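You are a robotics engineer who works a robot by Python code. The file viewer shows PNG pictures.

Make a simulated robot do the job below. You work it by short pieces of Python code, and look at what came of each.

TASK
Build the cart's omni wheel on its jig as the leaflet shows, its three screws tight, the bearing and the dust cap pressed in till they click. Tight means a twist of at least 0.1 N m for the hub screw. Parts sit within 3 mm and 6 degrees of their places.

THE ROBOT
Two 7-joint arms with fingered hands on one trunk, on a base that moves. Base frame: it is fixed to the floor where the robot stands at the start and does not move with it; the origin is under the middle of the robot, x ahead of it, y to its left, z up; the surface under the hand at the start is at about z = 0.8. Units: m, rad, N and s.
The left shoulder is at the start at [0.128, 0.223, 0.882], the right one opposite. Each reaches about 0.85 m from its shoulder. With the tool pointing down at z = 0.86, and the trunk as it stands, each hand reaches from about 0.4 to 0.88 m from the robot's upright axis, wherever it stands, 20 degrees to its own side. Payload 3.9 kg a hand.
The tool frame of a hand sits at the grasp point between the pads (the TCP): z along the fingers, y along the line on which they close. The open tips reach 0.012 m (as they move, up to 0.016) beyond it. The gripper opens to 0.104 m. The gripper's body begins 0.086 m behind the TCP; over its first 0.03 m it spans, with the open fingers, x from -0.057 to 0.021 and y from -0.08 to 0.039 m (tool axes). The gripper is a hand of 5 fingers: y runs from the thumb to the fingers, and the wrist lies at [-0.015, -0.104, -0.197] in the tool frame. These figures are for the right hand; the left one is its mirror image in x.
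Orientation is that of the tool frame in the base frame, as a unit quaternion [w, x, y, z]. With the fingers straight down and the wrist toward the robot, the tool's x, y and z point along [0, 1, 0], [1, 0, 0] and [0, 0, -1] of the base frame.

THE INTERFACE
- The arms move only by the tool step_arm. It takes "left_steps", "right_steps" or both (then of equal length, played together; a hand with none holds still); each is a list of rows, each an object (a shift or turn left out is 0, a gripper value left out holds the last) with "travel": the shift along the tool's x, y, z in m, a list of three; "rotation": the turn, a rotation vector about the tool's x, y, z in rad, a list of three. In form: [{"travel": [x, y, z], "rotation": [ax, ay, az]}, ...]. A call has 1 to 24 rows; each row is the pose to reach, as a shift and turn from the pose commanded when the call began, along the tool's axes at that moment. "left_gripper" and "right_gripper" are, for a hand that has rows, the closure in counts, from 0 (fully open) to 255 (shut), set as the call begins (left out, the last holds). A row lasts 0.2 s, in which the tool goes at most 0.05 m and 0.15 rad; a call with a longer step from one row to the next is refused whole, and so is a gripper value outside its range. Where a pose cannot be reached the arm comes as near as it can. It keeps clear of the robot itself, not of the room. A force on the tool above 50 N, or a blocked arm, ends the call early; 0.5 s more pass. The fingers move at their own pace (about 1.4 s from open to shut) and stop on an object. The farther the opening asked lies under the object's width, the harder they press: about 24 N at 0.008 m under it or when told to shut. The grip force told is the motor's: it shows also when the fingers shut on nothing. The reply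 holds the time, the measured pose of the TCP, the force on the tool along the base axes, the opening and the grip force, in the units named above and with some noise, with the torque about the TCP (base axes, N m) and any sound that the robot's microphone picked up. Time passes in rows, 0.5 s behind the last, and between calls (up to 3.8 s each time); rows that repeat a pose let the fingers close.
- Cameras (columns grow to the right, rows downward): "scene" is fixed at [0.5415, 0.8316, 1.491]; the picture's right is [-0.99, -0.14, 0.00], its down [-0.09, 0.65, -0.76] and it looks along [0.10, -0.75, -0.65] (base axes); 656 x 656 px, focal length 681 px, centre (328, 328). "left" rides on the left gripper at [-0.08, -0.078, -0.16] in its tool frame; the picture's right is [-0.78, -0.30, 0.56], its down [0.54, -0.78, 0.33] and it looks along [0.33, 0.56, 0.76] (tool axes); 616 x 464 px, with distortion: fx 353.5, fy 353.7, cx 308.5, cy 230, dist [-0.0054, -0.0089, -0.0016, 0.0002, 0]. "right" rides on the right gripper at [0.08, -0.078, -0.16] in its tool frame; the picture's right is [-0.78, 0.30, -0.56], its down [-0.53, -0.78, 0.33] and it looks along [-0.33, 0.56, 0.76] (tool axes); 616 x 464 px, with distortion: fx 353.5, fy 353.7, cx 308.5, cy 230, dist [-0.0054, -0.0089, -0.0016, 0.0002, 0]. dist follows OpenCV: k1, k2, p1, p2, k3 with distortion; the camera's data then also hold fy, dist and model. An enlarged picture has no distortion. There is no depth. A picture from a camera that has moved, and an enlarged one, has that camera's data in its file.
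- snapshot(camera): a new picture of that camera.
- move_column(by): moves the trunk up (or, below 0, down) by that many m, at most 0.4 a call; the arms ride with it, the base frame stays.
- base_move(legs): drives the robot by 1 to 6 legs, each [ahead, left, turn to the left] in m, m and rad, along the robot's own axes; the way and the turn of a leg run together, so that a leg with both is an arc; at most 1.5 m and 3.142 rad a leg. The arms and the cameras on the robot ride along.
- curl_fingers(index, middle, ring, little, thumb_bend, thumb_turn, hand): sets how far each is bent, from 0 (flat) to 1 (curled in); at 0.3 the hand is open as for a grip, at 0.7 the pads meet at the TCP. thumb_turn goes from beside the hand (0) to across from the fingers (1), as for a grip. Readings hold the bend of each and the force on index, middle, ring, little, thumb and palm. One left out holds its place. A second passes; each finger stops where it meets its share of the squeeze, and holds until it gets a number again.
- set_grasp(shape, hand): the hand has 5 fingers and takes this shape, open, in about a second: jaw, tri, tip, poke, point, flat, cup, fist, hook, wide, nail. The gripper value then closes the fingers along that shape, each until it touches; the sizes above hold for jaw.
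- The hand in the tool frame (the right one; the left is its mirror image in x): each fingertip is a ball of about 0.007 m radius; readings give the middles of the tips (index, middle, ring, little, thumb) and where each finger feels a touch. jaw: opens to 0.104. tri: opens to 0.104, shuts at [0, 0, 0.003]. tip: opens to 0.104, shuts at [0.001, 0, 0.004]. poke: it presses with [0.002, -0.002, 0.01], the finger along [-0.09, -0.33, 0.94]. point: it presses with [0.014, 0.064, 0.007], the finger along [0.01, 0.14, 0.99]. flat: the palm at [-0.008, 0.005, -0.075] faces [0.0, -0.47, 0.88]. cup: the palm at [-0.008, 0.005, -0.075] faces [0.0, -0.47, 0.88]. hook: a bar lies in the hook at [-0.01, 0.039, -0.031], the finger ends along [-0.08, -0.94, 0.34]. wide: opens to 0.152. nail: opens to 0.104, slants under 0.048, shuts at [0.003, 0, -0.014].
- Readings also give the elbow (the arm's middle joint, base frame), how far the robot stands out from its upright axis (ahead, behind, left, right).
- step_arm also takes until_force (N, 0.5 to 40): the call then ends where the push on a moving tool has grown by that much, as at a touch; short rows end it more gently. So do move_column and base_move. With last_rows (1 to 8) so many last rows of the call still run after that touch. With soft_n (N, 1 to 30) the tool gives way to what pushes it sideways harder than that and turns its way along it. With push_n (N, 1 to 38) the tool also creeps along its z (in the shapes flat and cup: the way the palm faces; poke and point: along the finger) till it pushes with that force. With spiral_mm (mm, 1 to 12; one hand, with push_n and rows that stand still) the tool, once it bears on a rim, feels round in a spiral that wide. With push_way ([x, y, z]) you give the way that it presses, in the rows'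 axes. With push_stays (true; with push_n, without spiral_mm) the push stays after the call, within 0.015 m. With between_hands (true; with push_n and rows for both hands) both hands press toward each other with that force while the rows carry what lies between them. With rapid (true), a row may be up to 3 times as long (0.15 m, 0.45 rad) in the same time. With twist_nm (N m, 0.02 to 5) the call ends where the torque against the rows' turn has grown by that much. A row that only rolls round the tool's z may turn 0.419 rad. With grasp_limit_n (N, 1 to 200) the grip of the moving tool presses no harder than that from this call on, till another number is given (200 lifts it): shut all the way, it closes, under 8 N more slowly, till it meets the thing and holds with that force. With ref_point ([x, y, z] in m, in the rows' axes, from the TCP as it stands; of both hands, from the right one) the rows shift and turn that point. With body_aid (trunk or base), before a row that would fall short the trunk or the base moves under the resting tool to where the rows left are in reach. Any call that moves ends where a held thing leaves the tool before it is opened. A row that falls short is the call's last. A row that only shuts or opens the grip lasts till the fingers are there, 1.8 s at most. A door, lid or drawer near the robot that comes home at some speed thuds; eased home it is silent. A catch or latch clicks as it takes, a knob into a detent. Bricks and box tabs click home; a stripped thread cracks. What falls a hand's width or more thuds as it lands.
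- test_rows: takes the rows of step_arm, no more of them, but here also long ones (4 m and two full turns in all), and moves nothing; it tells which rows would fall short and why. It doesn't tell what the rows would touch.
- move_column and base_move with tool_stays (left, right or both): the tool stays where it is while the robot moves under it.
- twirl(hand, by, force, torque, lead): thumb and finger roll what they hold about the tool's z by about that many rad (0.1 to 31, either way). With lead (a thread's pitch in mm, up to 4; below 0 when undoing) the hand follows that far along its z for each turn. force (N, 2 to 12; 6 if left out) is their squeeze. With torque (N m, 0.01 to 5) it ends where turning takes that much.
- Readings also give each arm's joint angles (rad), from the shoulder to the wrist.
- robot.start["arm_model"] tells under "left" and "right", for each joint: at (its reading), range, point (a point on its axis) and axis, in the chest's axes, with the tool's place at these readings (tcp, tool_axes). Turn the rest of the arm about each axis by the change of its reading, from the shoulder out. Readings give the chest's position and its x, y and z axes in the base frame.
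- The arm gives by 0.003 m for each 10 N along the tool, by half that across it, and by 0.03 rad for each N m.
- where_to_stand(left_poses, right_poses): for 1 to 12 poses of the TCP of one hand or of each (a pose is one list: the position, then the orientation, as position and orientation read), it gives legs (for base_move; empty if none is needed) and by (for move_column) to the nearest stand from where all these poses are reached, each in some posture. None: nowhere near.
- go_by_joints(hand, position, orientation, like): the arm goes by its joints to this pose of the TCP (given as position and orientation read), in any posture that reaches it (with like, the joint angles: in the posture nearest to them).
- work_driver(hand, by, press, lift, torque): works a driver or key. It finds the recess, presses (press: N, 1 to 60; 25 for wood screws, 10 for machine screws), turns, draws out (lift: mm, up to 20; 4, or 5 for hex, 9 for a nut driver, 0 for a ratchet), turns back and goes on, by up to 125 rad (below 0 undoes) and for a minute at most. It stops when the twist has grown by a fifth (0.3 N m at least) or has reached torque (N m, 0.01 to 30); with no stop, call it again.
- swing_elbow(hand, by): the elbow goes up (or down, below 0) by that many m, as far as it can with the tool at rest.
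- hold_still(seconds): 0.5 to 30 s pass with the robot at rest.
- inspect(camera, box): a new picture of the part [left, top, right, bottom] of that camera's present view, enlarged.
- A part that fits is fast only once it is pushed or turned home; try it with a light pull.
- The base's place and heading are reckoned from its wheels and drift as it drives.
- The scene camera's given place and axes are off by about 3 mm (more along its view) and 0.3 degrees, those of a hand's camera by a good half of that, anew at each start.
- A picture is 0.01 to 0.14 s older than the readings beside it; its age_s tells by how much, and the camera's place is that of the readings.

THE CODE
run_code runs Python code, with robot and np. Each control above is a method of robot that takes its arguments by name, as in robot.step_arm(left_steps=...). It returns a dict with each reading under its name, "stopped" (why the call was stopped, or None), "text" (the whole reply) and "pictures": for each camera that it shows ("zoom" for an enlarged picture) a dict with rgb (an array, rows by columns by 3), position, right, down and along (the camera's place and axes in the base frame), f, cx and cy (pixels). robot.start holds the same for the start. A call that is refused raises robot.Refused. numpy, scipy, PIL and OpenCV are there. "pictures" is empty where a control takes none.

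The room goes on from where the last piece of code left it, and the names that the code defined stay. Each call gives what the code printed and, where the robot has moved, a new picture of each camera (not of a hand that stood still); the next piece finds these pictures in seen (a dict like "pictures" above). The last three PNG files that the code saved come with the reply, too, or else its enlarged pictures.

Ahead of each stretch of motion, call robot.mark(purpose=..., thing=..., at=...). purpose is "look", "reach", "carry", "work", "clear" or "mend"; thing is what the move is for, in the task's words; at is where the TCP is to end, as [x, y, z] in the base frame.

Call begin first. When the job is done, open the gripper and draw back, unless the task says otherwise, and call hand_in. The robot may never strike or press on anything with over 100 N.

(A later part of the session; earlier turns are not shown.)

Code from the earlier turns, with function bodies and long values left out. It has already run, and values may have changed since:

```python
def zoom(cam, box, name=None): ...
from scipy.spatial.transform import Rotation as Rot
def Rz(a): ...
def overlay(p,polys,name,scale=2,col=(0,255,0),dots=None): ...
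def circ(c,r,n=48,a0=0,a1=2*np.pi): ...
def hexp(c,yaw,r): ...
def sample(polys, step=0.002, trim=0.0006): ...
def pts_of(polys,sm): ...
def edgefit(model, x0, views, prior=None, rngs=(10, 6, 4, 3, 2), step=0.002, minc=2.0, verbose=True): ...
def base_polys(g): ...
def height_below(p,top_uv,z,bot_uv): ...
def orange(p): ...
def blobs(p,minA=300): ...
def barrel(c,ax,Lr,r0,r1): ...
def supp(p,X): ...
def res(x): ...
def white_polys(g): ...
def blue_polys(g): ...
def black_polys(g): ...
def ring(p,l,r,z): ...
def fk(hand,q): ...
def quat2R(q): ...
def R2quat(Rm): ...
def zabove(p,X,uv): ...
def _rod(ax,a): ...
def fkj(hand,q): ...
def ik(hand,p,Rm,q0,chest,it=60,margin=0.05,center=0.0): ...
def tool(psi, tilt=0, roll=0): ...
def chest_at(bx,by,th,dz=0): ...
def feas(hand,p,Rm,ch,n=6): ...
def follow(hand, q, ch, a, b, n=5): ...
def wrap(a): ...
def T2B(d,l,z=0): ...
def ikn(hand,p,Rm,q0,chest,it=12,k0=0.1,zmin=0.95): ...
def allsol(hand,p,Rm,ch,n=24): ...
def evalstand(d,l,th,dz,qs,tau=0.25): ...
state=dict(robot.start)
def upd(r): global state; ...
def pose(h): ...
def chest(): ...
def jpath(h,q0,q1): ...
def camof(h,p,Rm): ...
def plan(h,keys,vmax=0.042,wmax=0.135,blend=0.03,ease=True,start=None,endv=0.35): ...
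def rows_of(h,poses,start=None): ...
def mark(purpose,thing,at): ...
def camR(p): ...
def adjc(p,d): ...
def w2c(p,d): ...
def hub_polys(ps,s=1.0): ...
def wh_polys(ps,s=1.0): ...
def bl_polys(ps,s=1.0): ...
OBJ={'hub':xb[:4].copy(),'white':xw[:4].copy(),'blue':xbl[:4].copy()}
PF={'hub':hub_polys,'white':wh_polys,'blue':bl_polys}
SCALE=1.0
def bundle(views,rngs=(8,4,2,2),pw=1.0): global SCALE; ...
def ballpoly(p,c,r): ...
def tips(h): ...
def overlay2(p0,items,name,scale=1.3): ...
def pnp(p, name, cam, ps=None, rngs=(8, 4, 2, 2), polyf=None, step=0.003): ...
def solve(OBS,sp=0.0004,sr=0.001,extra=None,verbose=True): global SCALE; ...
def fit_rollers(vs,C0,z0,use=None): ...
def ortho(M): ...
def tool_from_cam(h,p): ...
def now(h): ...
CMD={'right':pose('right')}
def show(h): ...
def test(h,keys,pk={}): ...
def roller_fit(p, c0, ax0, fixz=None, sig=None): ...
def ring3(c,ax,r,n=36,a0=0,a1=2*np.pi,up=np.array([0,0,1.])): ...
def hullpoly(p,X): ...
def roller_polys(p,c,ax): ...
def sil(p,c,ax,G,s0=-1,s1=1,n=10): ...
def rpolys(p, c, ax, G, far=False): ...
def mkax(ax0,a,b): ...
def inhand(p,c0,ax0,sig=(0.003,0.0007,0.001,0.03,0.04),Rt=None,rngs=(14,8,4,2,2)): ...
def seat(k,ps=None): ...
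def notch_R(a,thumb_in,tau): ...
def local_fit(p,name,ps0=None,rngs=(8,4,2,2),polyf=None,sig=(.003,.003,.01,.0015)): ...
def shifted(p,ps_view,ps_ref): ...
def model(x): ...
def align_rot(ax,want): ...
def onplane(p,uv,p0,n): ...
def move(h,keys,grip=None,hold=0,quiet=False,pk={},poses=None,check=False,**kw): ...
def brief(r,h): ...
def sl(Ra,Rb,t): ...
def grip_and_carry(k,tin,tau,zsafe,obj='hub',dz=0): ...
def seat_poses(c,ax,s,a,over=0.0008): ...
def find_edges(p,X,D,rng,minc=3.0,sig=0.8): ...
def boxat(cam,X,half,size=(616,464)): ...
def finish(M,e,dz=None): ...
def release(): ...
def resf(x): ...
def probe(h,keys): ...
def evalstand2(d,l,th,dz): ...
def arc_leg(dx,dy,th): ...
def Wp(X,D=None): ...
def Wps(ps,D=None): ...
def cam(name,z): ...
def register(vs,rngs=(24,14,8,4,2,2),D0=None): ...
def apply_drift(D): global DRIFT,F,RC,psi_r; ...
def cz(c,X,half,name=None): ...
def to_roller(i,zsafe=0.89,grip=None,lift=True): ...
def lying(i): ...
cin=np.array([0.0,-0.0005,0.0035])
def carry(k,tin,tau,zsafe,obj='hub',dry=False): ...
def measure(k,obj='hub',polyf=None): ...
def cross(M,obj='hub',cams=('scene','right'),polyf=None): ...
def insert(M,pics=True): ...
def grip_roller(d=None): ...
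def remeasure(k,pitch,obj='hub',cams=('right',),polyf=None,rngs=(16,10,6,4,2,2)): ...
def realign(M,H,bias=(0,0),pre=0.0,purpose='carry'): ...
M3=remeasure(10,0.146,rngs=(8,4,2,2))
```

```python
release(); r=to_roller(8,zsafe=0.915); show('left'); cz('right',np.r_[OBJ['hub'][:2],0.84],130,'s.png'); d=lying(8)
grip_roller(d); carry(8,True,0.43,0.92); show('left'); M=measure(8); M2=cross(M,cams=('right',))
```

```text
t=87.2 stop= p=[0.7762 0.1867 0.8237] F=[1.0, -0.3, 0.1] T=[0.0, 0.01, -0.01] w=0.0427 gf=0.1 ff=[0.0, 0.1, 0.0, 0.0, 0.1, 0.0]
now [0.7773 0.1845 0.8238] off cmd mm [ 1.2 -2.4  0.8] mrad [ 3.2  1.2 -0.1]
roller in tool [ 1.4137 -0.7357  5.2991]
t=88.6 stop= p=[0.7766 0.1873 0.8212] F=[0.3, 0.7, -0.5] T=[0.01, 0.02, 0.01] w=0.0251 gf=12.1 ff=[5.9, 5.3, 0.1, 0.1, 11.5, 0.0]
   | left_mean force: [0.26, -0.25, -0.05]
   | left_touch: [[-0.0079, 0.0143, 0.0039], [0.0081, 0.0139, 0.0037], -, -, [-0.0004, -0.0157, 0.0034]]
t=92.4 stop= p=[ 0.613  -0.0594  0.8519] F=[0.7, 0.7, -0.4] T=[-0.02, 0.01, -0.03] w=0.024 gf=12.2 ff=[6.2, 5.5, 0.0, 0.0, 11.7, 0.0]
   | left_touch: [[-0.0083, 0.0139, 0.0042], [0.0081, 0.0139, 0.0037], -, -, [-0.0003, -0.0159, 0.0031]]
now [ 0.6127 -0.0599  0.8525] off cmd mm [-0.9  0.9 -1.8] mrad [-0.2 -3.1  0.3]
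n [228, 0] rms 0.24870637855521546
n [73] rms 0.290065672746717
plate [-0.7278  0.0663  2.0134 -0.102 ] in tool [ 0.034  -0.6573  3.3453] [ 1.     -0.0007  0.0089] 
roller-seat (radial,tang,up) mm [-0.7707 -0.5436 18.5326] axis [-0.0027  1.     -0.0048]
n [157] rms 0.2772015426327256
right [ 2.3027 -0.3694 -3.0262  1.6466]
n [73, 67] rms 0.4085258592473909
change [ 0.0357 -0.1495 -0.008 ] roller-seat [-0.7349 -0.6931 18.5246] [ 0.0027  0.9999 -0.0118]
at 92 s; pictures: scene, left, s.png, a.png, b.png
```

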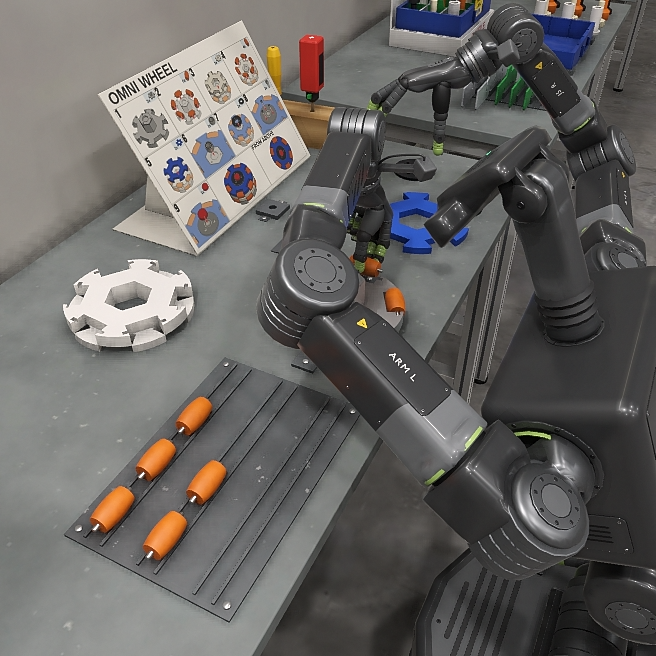

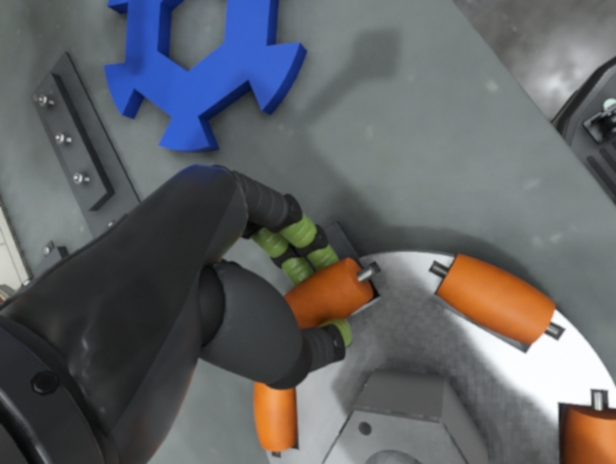

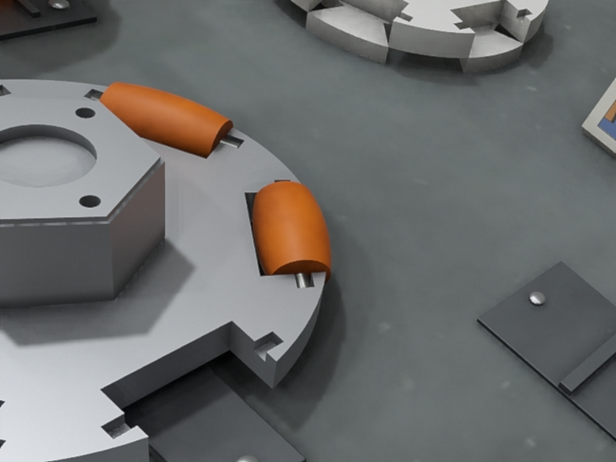

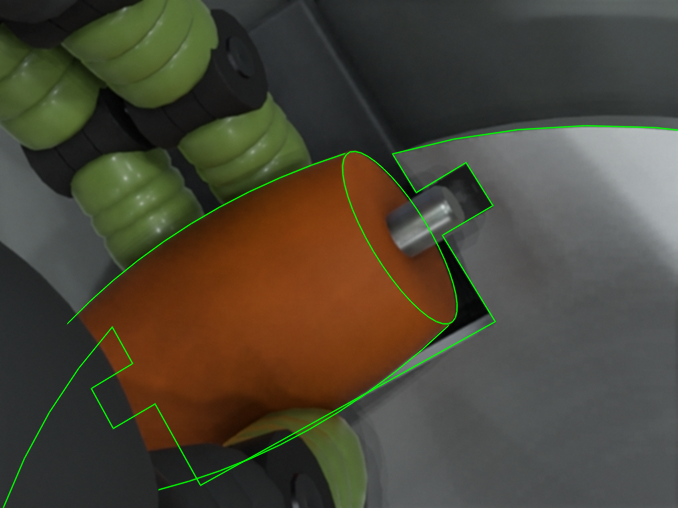

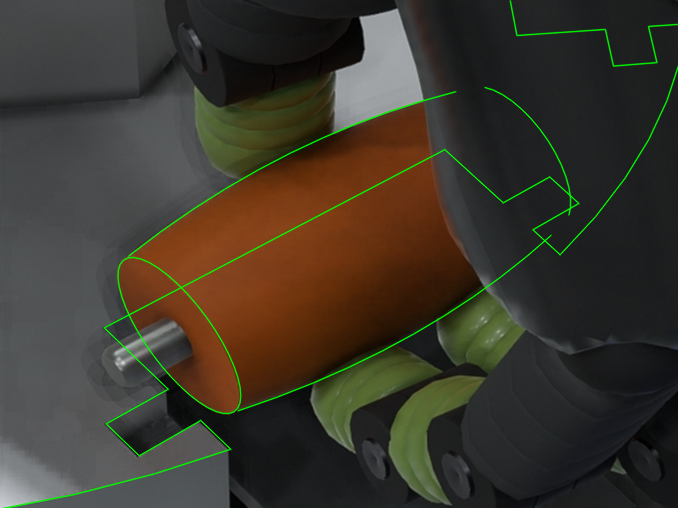

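```python
def mouth(M,H=0.0115):
    c,ax,s,a=[M[k] for k in('c','ax','s','a')]
    p0,R0=CMD['left']; pt,Rt=now('left'); dR=align_rot(ax,Rz(a)@[0,1,0]); off=c-pt
    pe=p0+(s-c)+(off-dR@off); H0=(c-s)[2]
    hs=[max(H0-0.002,0.017),0.0162,(0.0162+H)/2,H]
    mark('carry','roller into its notch',pe+[0,0,H])
    move('left',None,poses=[(pe+[0,0,h],dR@R0) for h in hs],quiet=True)
def seat_poses(c,ax,s,a,over=0.0005):
    p0,R0=CMD['left']; pt,Rt=now('left'); dR=align_rot(ax,Rz(a)@[0,1,0]); off=c-pt
    pe=p0+(s-c)+(off-dR@off); H=(c-s)[2]
    return [(pe+[0,0,hh],dR@R0) for hh in np.linspace(H-0.002,-over,4)]
def good(M):
    e=Rz(M['a']).T@(M['c']-M['s'])*1000; ax=Rz(M['a']).T@M['ax']
    return abs(e[1])<1.1 and abs(e[0])<2.5 and e[2]<13.8 and abs(ax[2])<0.05
mouth(M2); M=measure(8); M2=cross(M,cams=('right',))
if good(M2): e=insert(M2)
```

```text
n [202, 0] rms 0.24098740538775815
n [72] rms 0.25394061933956164
plate [-0.8224 -0.6022  1.0268  0.5164] in tool [-0.3882 -1.0848  2.9634] [ 0.9993 -0.037   0.0064] 
roller-seat (radial,tang,up) mm [ 0.0723  0.5837 13.0338] axis [-0.0356  0.9991  0.0247]
n [176] rms 0.314365591569458
right [ 2.4241  0.4523 -2.3933  1.0621]
n [72, 68] rms 0.2801148567147163
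change [ 0.0496  0.1204 -0.5795] roller-seat [ 0.1219  0.7041 12.4543] [-0.0305  0.9993  0.0224]
t=95.2 stop=stopped in row 4 (left hand): the force on the tool changed  p=[ 0.6128 -0.0625  0.8364] F=[-0.7, 0.9, 2.6] T=[0.0, 0.0, 0.03] w=0.0241 gf=12.0 ff=[6.6, 5.5, 0.1, 0.0, 13.0, 0.0]
   | left_touch: [[-0.0079, 0.013, 0.0041], [0.0078, 0.014, 0.0041], -, -, [-0.0012, -0.0162, 0.0035]]
by arm: roller-seat mm [-0.4186  0.9075  3.3729]
at 95 s; pictures: scene, left, a.png, b.png, c.png
```

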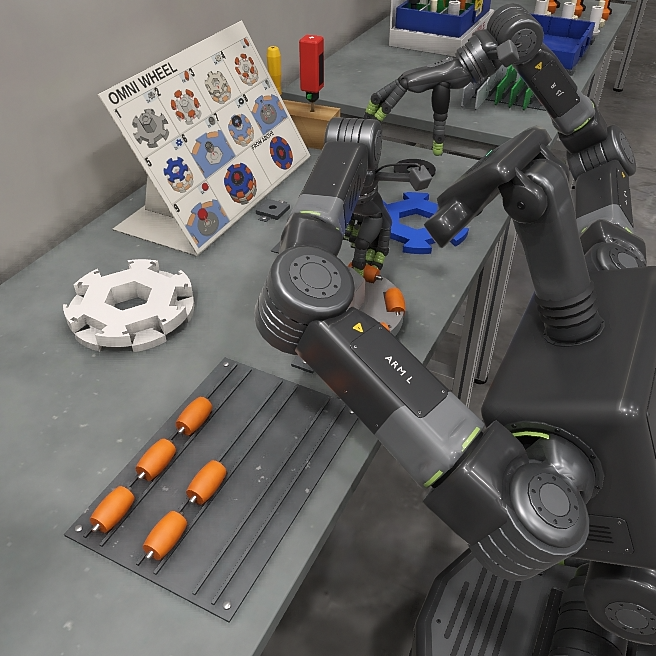

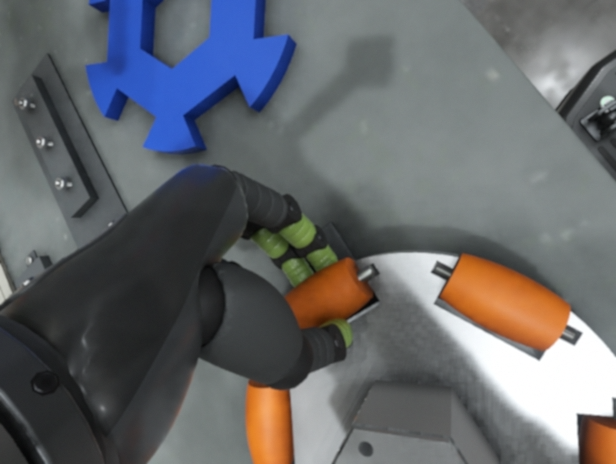

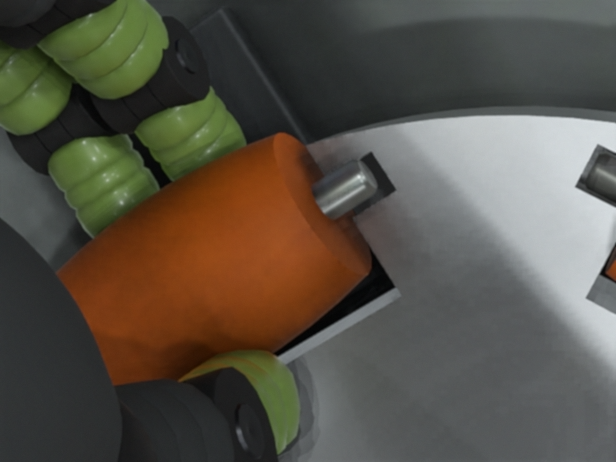

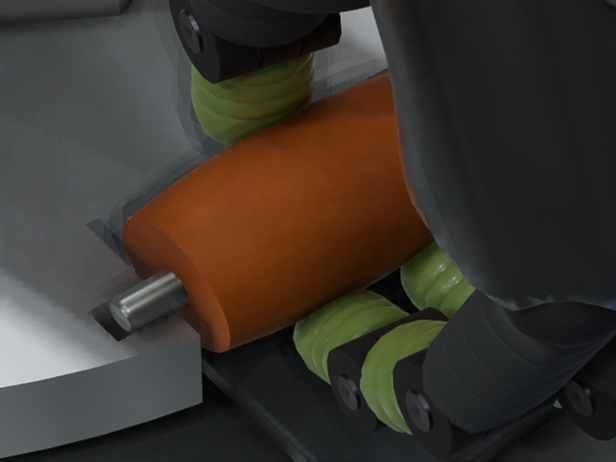

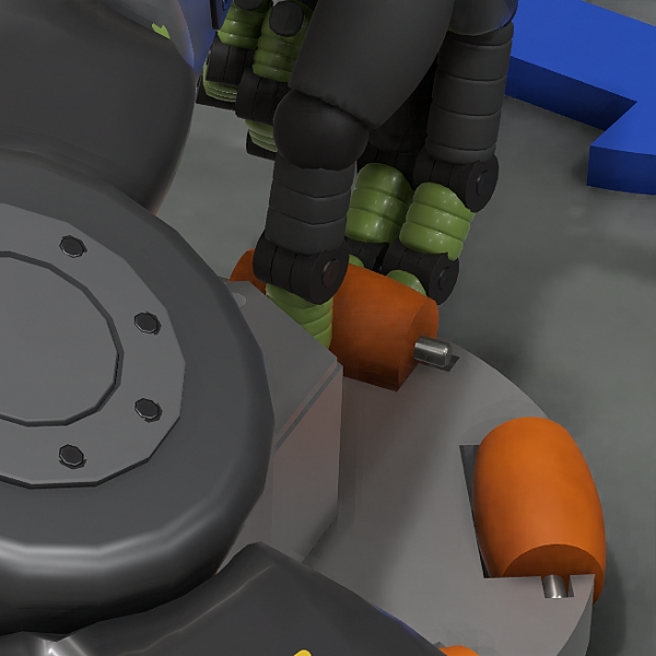

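```python
def pins(M):
    e=Rz(M['a']).T@(M['c']-M['s'])*1000; ax=Rz(M['a']).T@M['ax']; P=np.array([e+28*ax,e-28*ax]); print('pins (radial,tang,up)',P.round(1).tolist()); return P
M=measure(8); M2=cross(M,cams=('right',)); P=pins(M2)
if np.abs(P[:,0]).max()<2.0 and P[:,2].max()<5.5:
    release(); zoom('left',[280,220,430,350],'a.png'); cz('right',M['s'],55,'b.png'); cz('scene',M['s'],50,'c.png')
```

```text
n [178, 0] rms 0.2520083996231041
n [66] rms 0.2655359403701217
plate [-0.6688  0.3995  0.2468  0.5294] in tool [-0.2268 -1.2428  2.8884] [ 0.9995 -0.0297  0.007 ] 
roller-seat (radial,tang,up) mm [0.4174 1.2049 4.0745] axis [-0.0029  1.      0.0002]
n [201] rms 0.33347023295086303
right [ 2.3267 -0.5705 -0.7746  1.0962]
n [66, 63] rms 0.33573742439931914
change [ 0.0383  0.0458 -0.409 ] roller-seat [0.4557 1.2507 3.6655] [ 0.0001  1.     -0.0022]
pins (radial,tang,up) [[0.5, 29.3, 3.6], [0.5, -26.7, 3.7]]
at 97 s; pictures: scene, left, a.png, b.png, c.png
```

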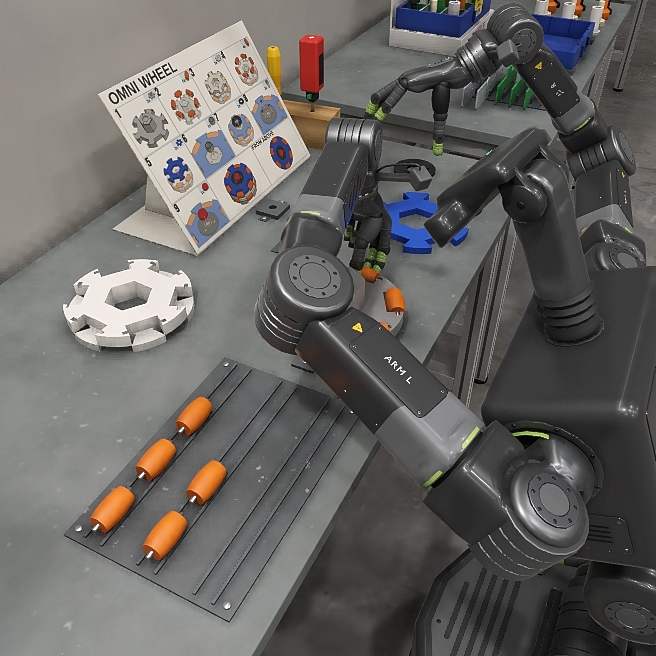

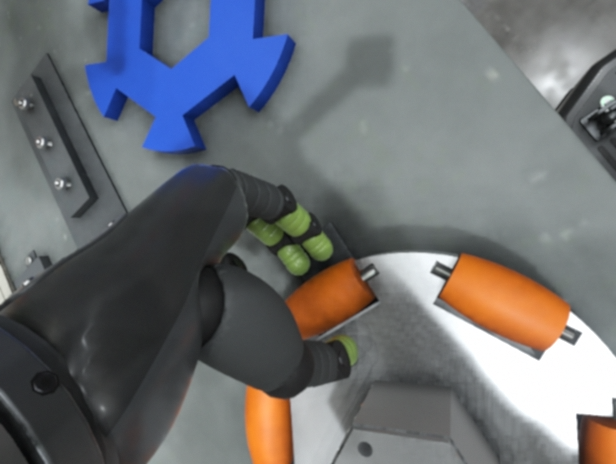

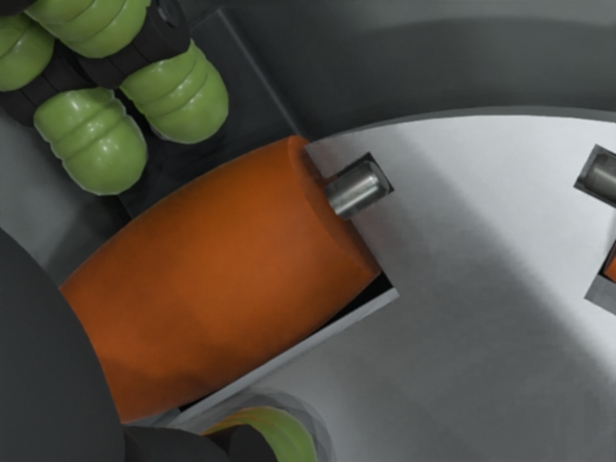

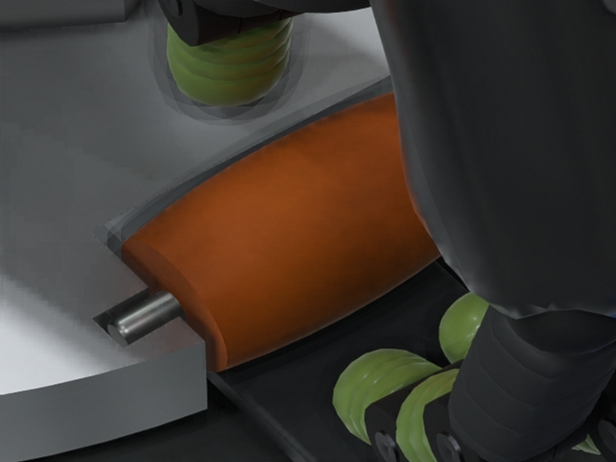

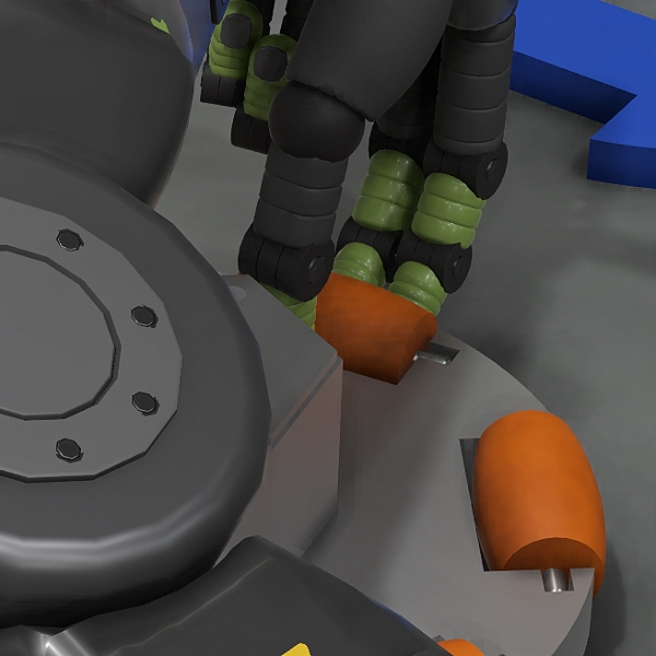

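```python
w=OBJ['white']; psw=w[2]+np.pi/3; Rw=tool(psw); p0,R0=CMD['left']; tw=np.r_[w[:2]-0.012*Rw[:2,1],0.862]
keys=[(p0+[0,0,0.03]-0.008*R0[:,2],R0),(np.r_[p0[:2]*0.92+tw[:2]*0.08,0.915],sl(R0,Rw,0.15)),(np.r_[p0[:2]*0.45+tw[:2]*0.55,0.91],sl(R0,Rw,0.7)),(np.r_[p0[:2]*0.15+tw[:2]*0.85,0.875],sl(R0,Rw,0.95)),(tw,Rw)]
mark('reach','white middle plate',tw)
r=move('left',keys,pk=dict(vmax=0.04,wmax=0.145,blend=0.015),check=True)
r=upd(robot.set_grasp(shape='wide',hand='left')); print(r['left_fingertips'],r['left_bend'],r['left_grip_width'],r['left_joint angles'])
cz('scene',tw+[0,0,0.02],75,'a.png'); cz('right',tw+[0,0,0.02],85,'b.png'); cz('scene',np.r_[OBJ['hub'][:2],0.84],75,'c.png');
```

```text
t=101.6 stop= p=[0.96   0.0462 0.8624] F=[-0.5, -0.7, 0.3] T=[-0.02, -0.03, -0.02] w=0.042 gf=0.1 ff=[0.0, 0.1, 0.0, 0.0, 0.1, 0.0]
[[-0.0063, 0.0809, -0.0126], [0.0112, 0.0813, -0.0122], [0.0279, 0.0789, -0.0141], [0.046, 0.071, -0.0301], [0.0003, -0.083, -0.0126]] [0.15, 0.17, 0.17, 0.11, 0.0, 1.0] 0.148 [2.463, -0.016, -1.979, 0.71, 1.592, -1.374, 1.133]
at 102 s; pictures: scene, left, a.png, b.png, c.png
```

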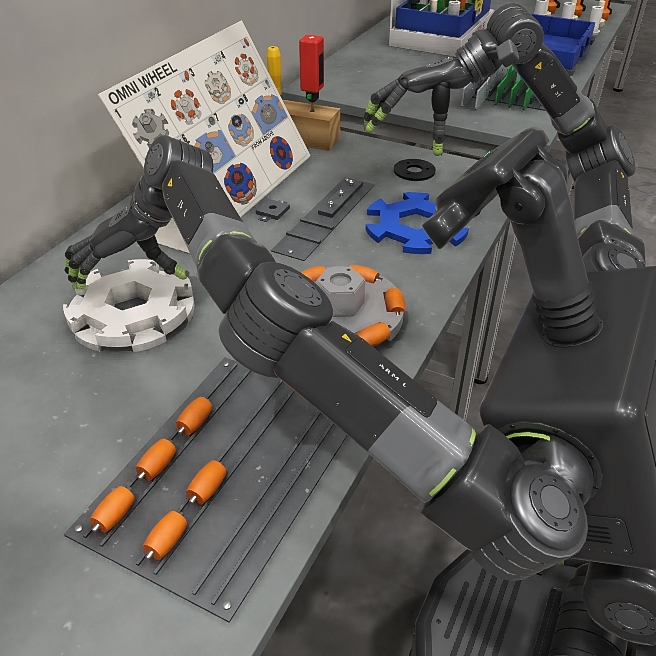

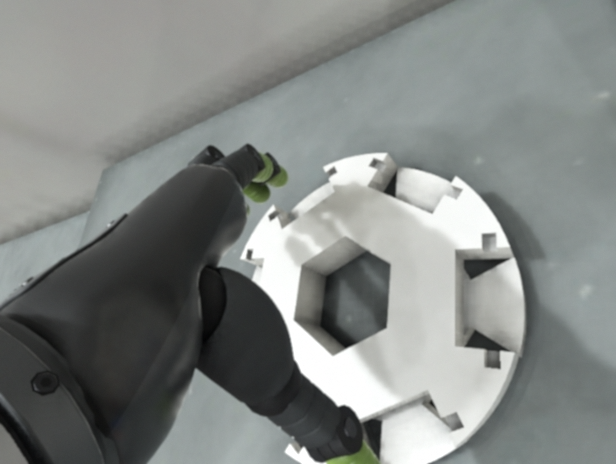

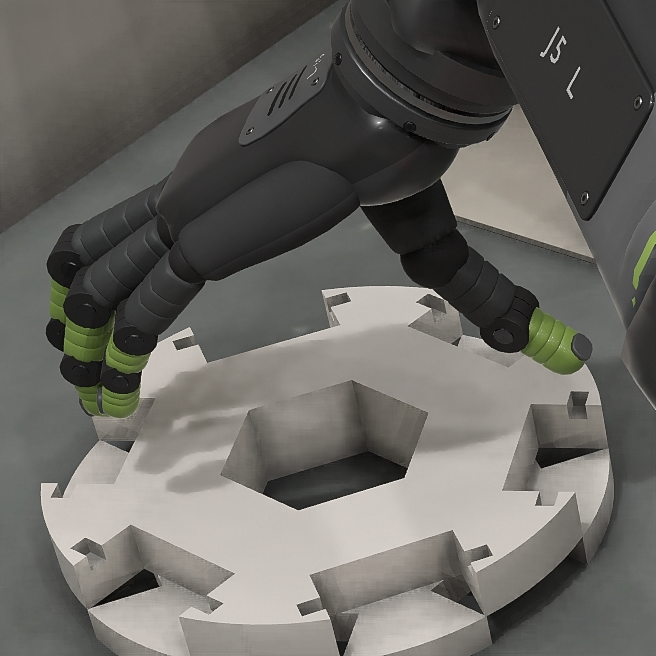

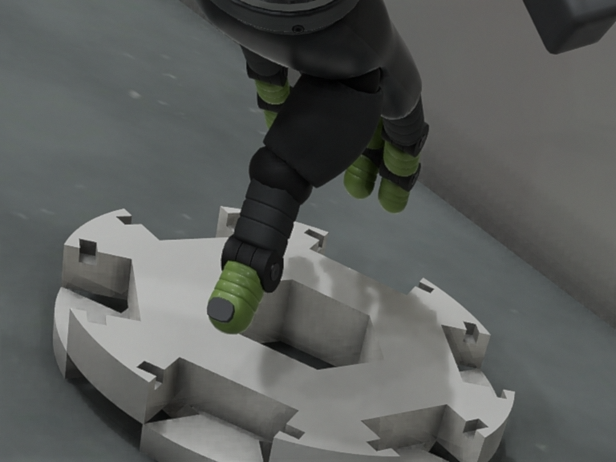

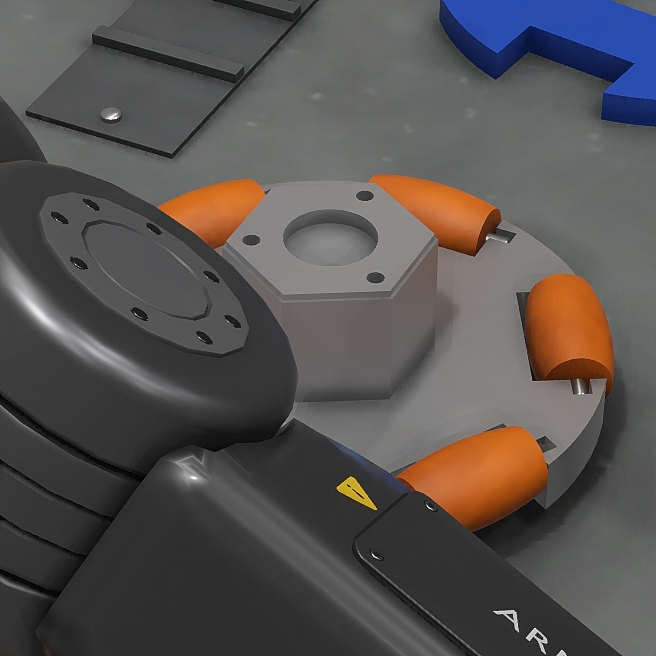

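```python
zw=cam('left',zoom('left',[230,140,616,464])); psW=local_fit(zw,'white'); print((psW-OBJ['white'])*1000)
psw=psW[2]+np.pi/3; Rw=tool(psw,0.09); u=np.array([np.cos(psw),np.sin(psw),0])
gw=np.r_[psW[:2],0.833-0.008]-0.0506*u-0.0037*Rw[:,2]; print(gw)
mark('reach','white middle plate, by its web',gw)
r=upd(robot.set_grasp(shape='tri',hand='left'))
p0,R0=CMD['left']
poses=[(p0+(gw+[0,0,0.028]-p0)*t,sl(R0,Rw,t)) for t in(0.25,0.6,0.9,1.0)]+[(gw+[0,0,h],Rw) for h in(0.018,0.008,0.003,0.0005)]
r=move('left',None,poses=poses,grip=132,check=True); show('left'); print(state['left_fingertips'])
cz('scene',gw,50,'a.png'); cz('right',gw,55,'b.png');
```

```text
n [421] rms 0.232798281308723
[ 1.5952 -0.4812  1.7631  1.3568]
[0.9218 0.0411 0.8287]
t=105.4 stop= p=[0.9231 0.0401 0.8292] F=[-0.3, 0.3, 0.3] T=[0.0, 0.01, -0.01] w=0.0495 gf=0.0 ff=[0.0, 0.0, 0.0, 0.0, 0.6, 0.0]
   | left_touch: [-, -, -, -, [-0.0046, -0.0369, 0.0122]]
now [0.9238 0.0411 0.8301] off cmd mm [ 2.1 -0.1  0.9] mrad [ 0.8 -3.3 -2.3]
[[-0.0091, 0.0329, 0.0044], [0.0089, 0.0322, 0.0046], [0.0252, -0.0064, -0.0548], [0.0357, -0.0082, -0.0609], [-0.0003, -0.0331, 0.0031]]
at 105 s; pictures: scene, left, a.png, b.png
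```

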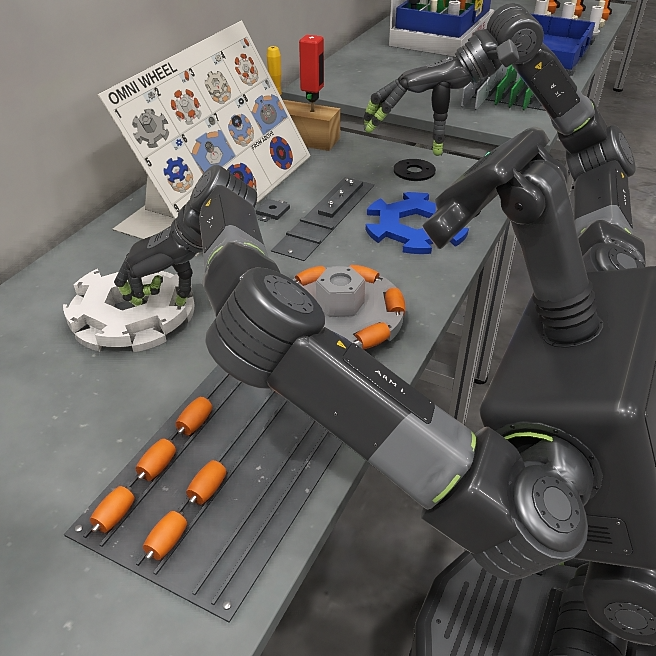

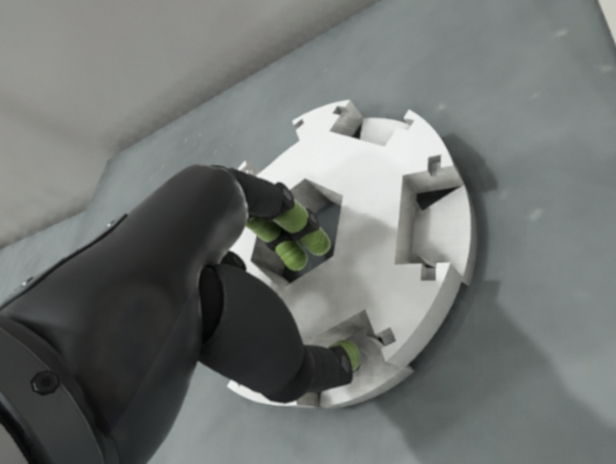

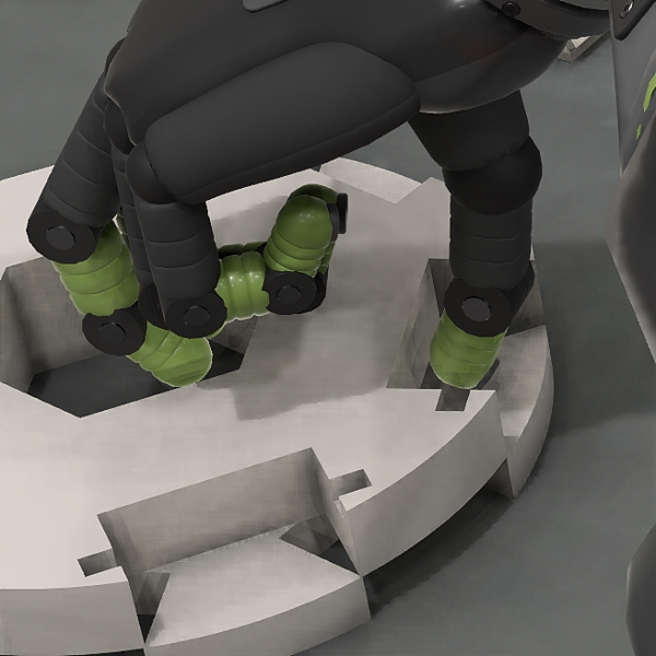

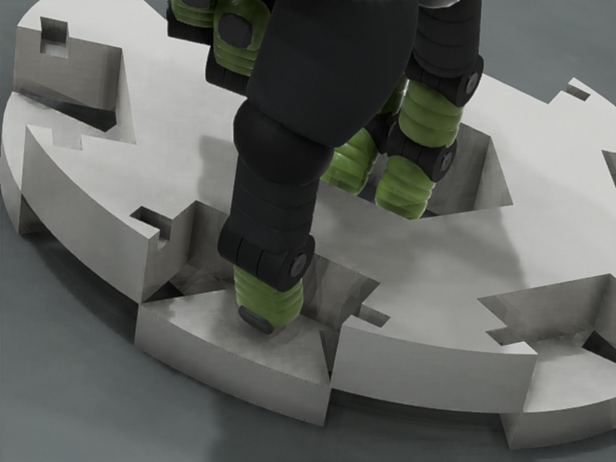

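```python
r=move('left',None,poses=[CMD['left']],grip=255,grasp_limit_n=200); print(state['left_fingertips'])
p0,R0=CMD['left']
mark('carry','white middle plate',p0+[0,0,0.012])
r=move('left',None,poses=[(p0+[0,0,h],R0) for h in(0.002,0.005,0.009,0.012)],hold=2); print(state['left_fingertips']); show('left')
def pose6(x,ps0):
    Rm=Rot.from_rotvec([x[3],x[4],0]).as_matrix()@Rz(ps0[2]+x[5]); return np.r_[ps0[:2],ps0[3]]+x[:3],Rm
def placed(polys,c,Rm): return [P@Rm.T+c for P in polys]
def fit6(vs,local,c0,R0,rngs=(14,8,4,2,2),sig=(.005,.005,.005,.1,.1,.05),step=0.002,minc=2.0):
    def mk(x): return c0+x[:3],Rot.from_rotvec(x[3:]).as_matrix()@R0
    x=edgefit(lambda x:[(dict(v),placed(local,*mk(x))) for v in vs],np.zeros(6),vs,prior=lambda x:x/np.array(sig),rngs=rngs,step=step,minc=minc)
    return mk(x)
WL=wh_polys([0,0,0,0],SCALE)
vs=[cam('left',zoom('left',[200,80,560,430])),cz('right',np.r_[psW[:2],0.84],85),cz('scene',np.r_[psW[:2],0.84],75)]
cW,RW=fit6(vs,WL,np.r_[psW[:2],0.833+0.007],Rz(psW[2]),rngs=(24,14,8,4,2,2))
print(cW,RW[:,2],np.degrees(np.arctan2(RW[1,0],RW[0,0])))
for v,n in zip(vs,'abc'): overlay(v,placed(WL,cW,RW),n+'.png',1.2)
```

```text
t=107.1 stop= p=[0.9227 0.0397 0.8287] F=[-1.3, -0.1, -0.2] T=[-0.02, 0.08, 0.02] w=0.0265 gf=24.0 ff=[11.4, 10.9, 0.0, 0.0, 22.4, 0.0]
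   | left_mean force: [-0.03, -0.09, 0.52]
   | left_touch: [[-0.0085, 0.0141, 0.0038], [0.0089, 0.0139, 0.0031], -, -, [0.0, -0.0221, 0.0025]]
[[-0.0086, 0.0185, 0.004], [0.009, 0.0194, 0.0035], [0.0245, -0.0068, -0.0596], [0.0364, -0.0072, -0.0665], [-0.0008, -0.0255, 0.0024]]
t=108.5 stop= p=[0.9218 0.042  0.8409] F=[-0.4, 0.2, -3.6] T=[-0.02, 0.14, 0.01] w=0.0259 gf=24.3 ff=[11.7, 10.7, 0.0, 0.0, 22.6, 0.0]
   | left_mean force: [-0.25, -0.01, -3.61]
   | left_touch: [[-0.0097, 0.014, 0.0039], [0.0088, 0.0141, 0.0038], -, -, [0.0, -0.0216, 0.004]]
[[-0.0086, 0.0185, 0.004], [0.009, 0.0194, 0.0035], [0.0249, -0.0052, -0.0654], [0.0366, -0.0051, -0.07], [-0.0008, -0.0255, 0.0024]]
now [0.9224 0.0395 0.8408] off cmd mm [ 0.6 -1.6 -0.4] mrad [ 0.7  3.1 -3.9]
n [392, 182, 440] rms 0.33665314833605375
[0.9696 0.0471 0.8438] [0.0237 0.0127 0.9996] -53.51408797216125
at 108 s; pictures: scene, left, a.png, b.png, c.png
```

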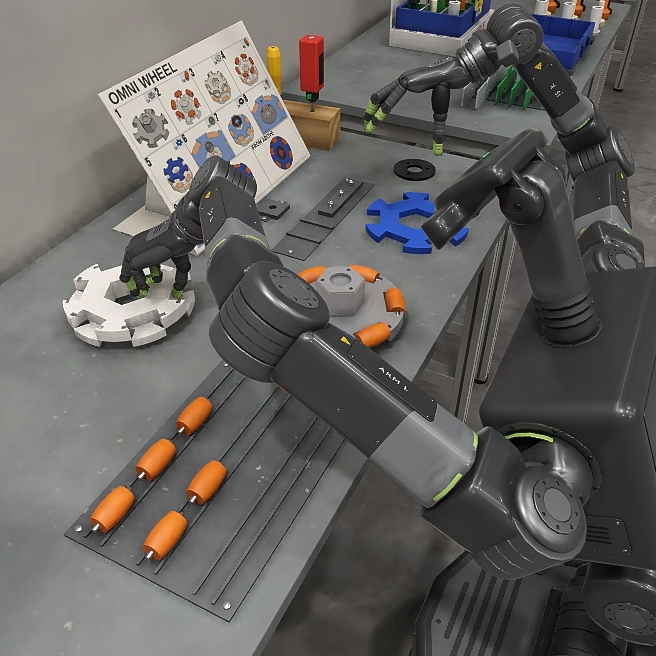

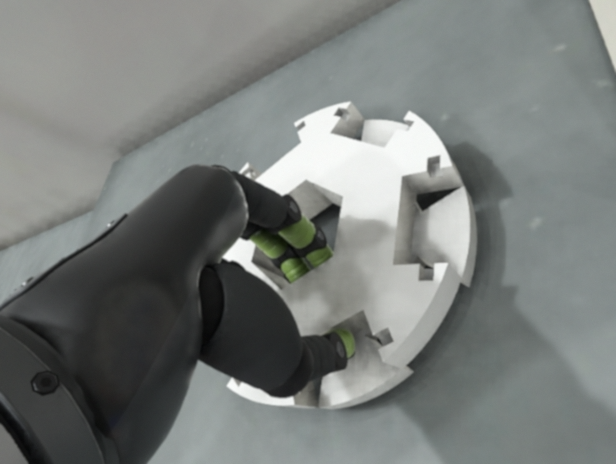

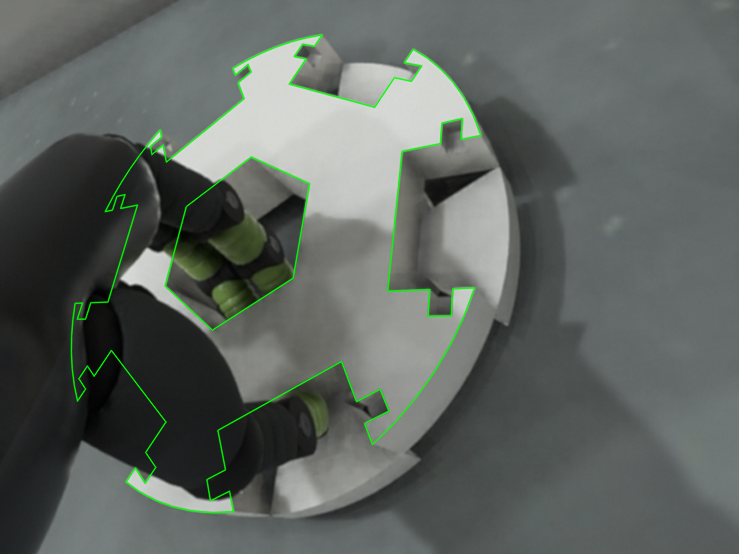

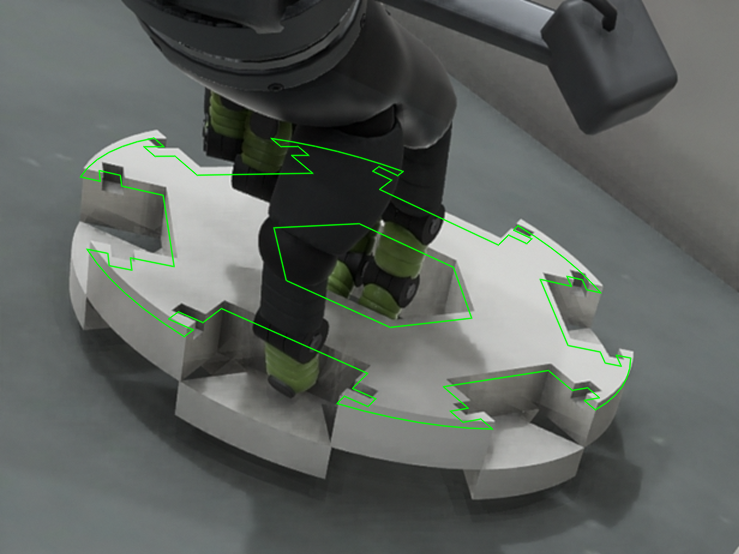

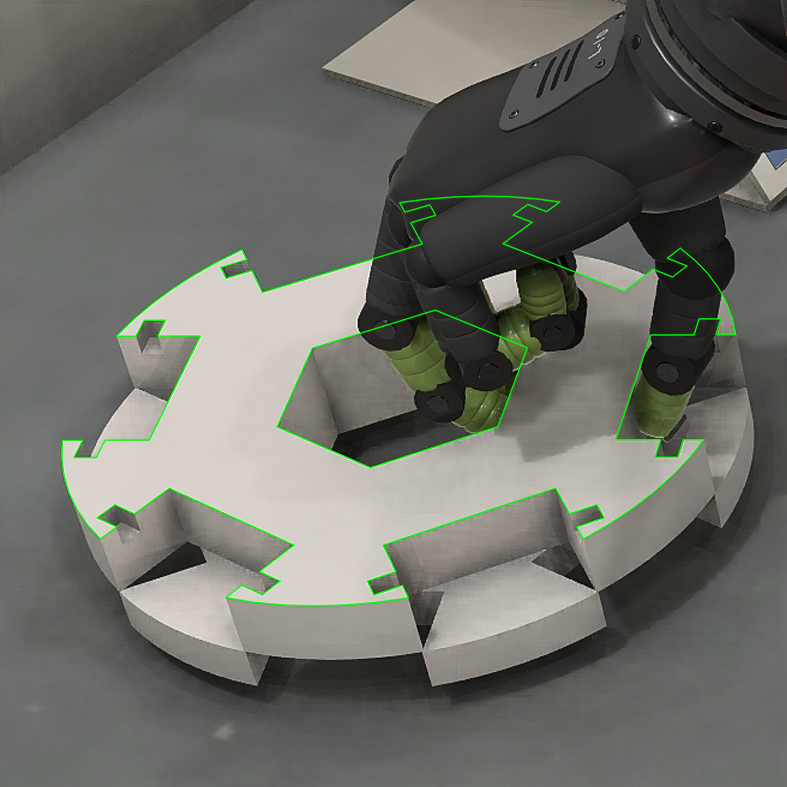

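```python
print('right cam',seen['right']['position'])
def held_target(h,c,Rm,ct,Rt_):
    # commanded tool pose that brings a held body from (c,Rm) to (ct,Rt_)
    p0,R0=CMD[h]; pt,_=now(h); dR=Rt_@Rm.T; off=c-pt
    return p0+(ct-c)+(off-dR@off),dR@R0
hb=OBJ['hub']; RWt=Rz(hb[2]-np.pi/2); HT=hb[3]+0.046
pe,Re=held_target('left',cW,RW,np.r_[hb[:2],HT+0.033+0.010],RWt); print(pe)
pt,Rt=now('left'); Win=(Rt.T@(cW-pt),Rt.T@RW)
p0,R0=CMD['left']
keys=[(p0+[-0.01,0,0.03],sl(R0,Re,0.05)),(np.r_[p0[:2]*0.6+pe[:2]*0.4,pe[2]+0.012],sl(R0,Re,0.45)),(np.r_[p0[:2]*0.08+pe[:2]*0.92,pe[2]+0.012],Re),(pe,Re)]
mark('carry','white middle plate onto the hub',pe)
r=move('left',keys,pk=dict(vmax=0.025,wmax=0.08,blend=0.02,endv=0.25),check=True); pt,Rt=show('left')
cW,RW=pt+Rt@Win[0],Rt@Win[1]
vL=[cam('left',zoom('left',[200,80,560,430]))]
cW,RW=fit6(vL,WL,cW,RW); print(cW,RW[:,2],np.degrees(np.arctan2(RW[1,0],RW[0,0])),Rt.T@(cW-pt)-Win[0])
overlay2(vL[0],[(vL[0],placed(WL,cW,RW),(0,255,0)),(vL[0],hub_polys(hb,SCALE),(255,0,255))],'a.png',1.5)
cz('right',np.r_[hb[:2],0.88],130,'b.png'); cz('scene',np.r_[hb[:2],0.88],80,'c.png');
```

```text
right cam [ 0.444  -0.1751  1.1441]
[0.5949 0.0366 0.9192]
left hand would fall short: row 14, 15, 16, 17 (row 14: the arm would meet the robot's body; short by 0.004 m and 0.0 rad; the last pose is in reach with the trunk moved by 0.05 m; with body_aid the robot looks for a place from which the rows are in reach)
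left fingertips at the last pose, as now bent (base frame): [[0.611, 0.023, 0.917], [0.617, 0.04, 0.917], [0.591, 0.064, 0.983], [0.594, 0.076, 0.989], [0.572, 0.045, 0.913]]
Traceback (most recent call last):
  File "code73", line 13, in <module>
    r=move('left',keys,pk=dict(vmax=0.025,wmax=0.08,blend=0.02,endv=0.25),check=True); pt,Rt=show('left')
  File "code40", line 10, in move
    if not t.startswith('every row is in reach'): print(t); raise RuntimeError('reach')
                                                            ^^^^^^^^^^^^^^^^^^^^^^^^^^^
RuntimeError: reach
at 108 s; pictures: scene
```

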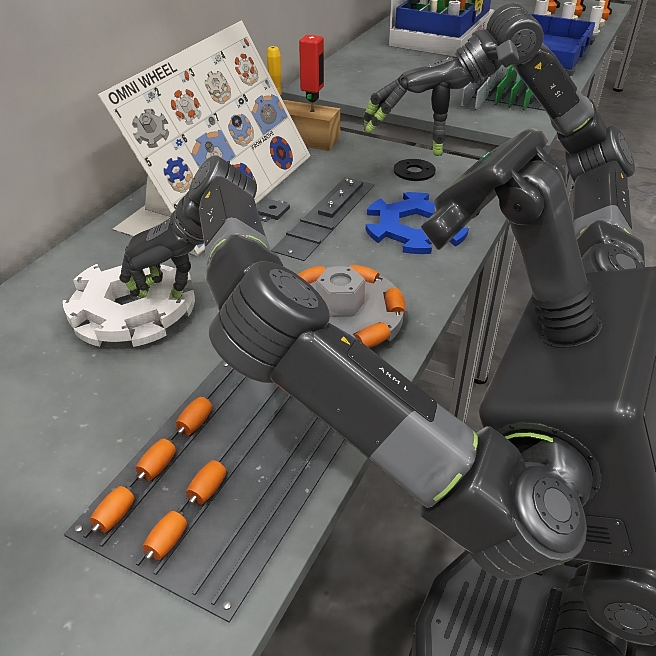

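```python
RWt=Rz(hb[2]-np.pi/2-np.pi/3)
pe,Re=held_target('left',cW,RW,np.r_[hb[:2],HT+0.033+0.010],RWt); print(pe)
keys=[(p0+[-0.01,0,0.03],sl(R0,Re,0.03)),(np.r_[p0[:2]*0.6+pe[:2]*0.4,pe[2]+0.01],sl(R0,Re,0.4)),(np.r_[p0[:2]*0.08+pe[:2]*0.92,pe[2]+0.01],sl(R0,Re,0.97)),(pe,Re)]
pkk=dict(vmax=0.025,wmax=0.095,blend=0.02,endv=0.25)
test('left',keys+[(pe-[0,0,0.04],Re)],dict(pkk,vmax=0.04,wmax=0.14)); print(len(plan('left',keys,start=CMD['left'],**pkk)))
for p_,R_x in plan('left',keys,start=CMD['left'],**pkk): c_=p_+R_x@Win[0]; print(c_.round(3),end=' ')
```

```text
[0.6292 0.0697 0.9192]
every row is in reach
left fingertips at the last pose, as now bent (base frame): [[0.625, 0.05, 0.877], [0.643, 0.053, 0.877], [0.651, 0.088, 0.943], [0.663, 0.092, 0.949], [0.625, 0.095, 0.873]]
19
[0.965 0.048 0.857] [0.954 0.046 0.875] [0.937 0.044 0.887] [0.919 0.041 0.896] [0.901 0.039 0.906] [0.882 0.036 0.916] [0.863 0.034 0.926] [0.843 0.032 0.932] [0.825 0.03  0.933] [0.806 0.028 0.933] [0.786 0.026 0.933] [0.767 0.024 0.933] [0.747 0.023 0.933] [0.727 0.022 0.933] [0.706 0.022 0.934] [0.686 0.022 0.934] [0.664 0.022 0.931] [0.647 0.023 0.926] [0.641 0.023 0.924]
at 108 s; pictures: scene
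```

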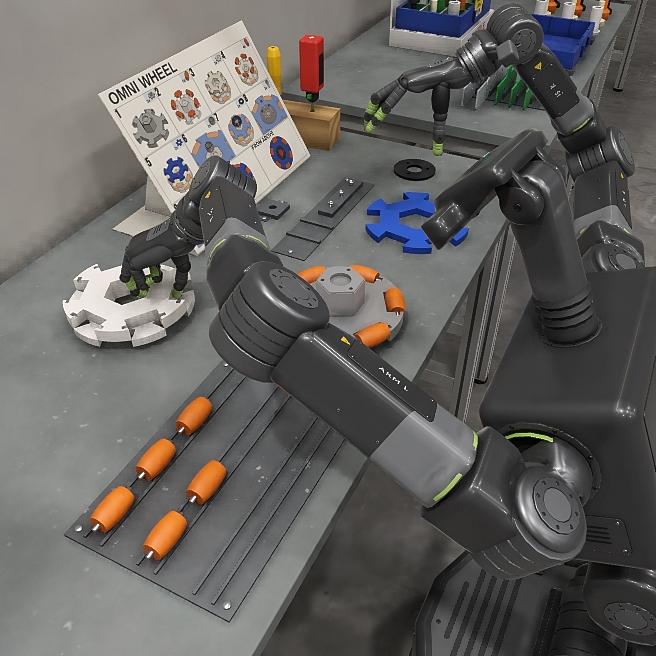

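```python
mark('carry','white middle plate onto the hub',pe)
r=move('left',keys,pk=pkk); pt,Rt=show('left')
cW,RW=pt+Rt@Win[0],Rt@Win[1]
vL=[cam('left',zoom('left',[200,80,560,430]))]
cW,RW=fit6(vL,WL,cW,RW); print(cW,RW[:,2],np.degrees(np.arctan2(RW[1,0],RW[0,0])),Rt.T@(cW-pt)-Win[0])
overlay2(vL[0],[(vL[0],placed(WL,cW,RW),(0,255,0)),(vL[0],hub_polys(hb,SCALE),(255,0,255))],'a.png',1.5)
cz('right',np.r_[hb[:2],0.88],130,'b.png'); cz('scene',np.r_[hb[:2],0.88],80,'c.png');
```

```text
t=112.6 stop= p=[0.6302 0.0693 0.9176] F=[0.6, 0.6, -4.1] T=[0.14, 0.04, -0.03] w=0.0258 gf=23.3 ff=[11.5, 10.8, 0.1, 0.0, 22.7, 0.0]
   | left_touch: [[-0.0091, 0.0135, 0.003], [0.0078, 0.0149, 0.0042], -, -, [-0.0007, -0.0213, 0.0039]]
now [0.6308 0.0685 0.9179] off cmd mm [ 1.6 -1.2 -1.3] mrad [ 2.6 -5.2 -0.4]
n [393] rms 0.2423533912568
[0.6422 0.022  0.9212] [ 0.0004 -0.0139  0.9999] -138.67251045310343 [-0.0003  0.0001  0.0011]
at 113 s; pictures: scene, left, a.png, b.png, c.png
```

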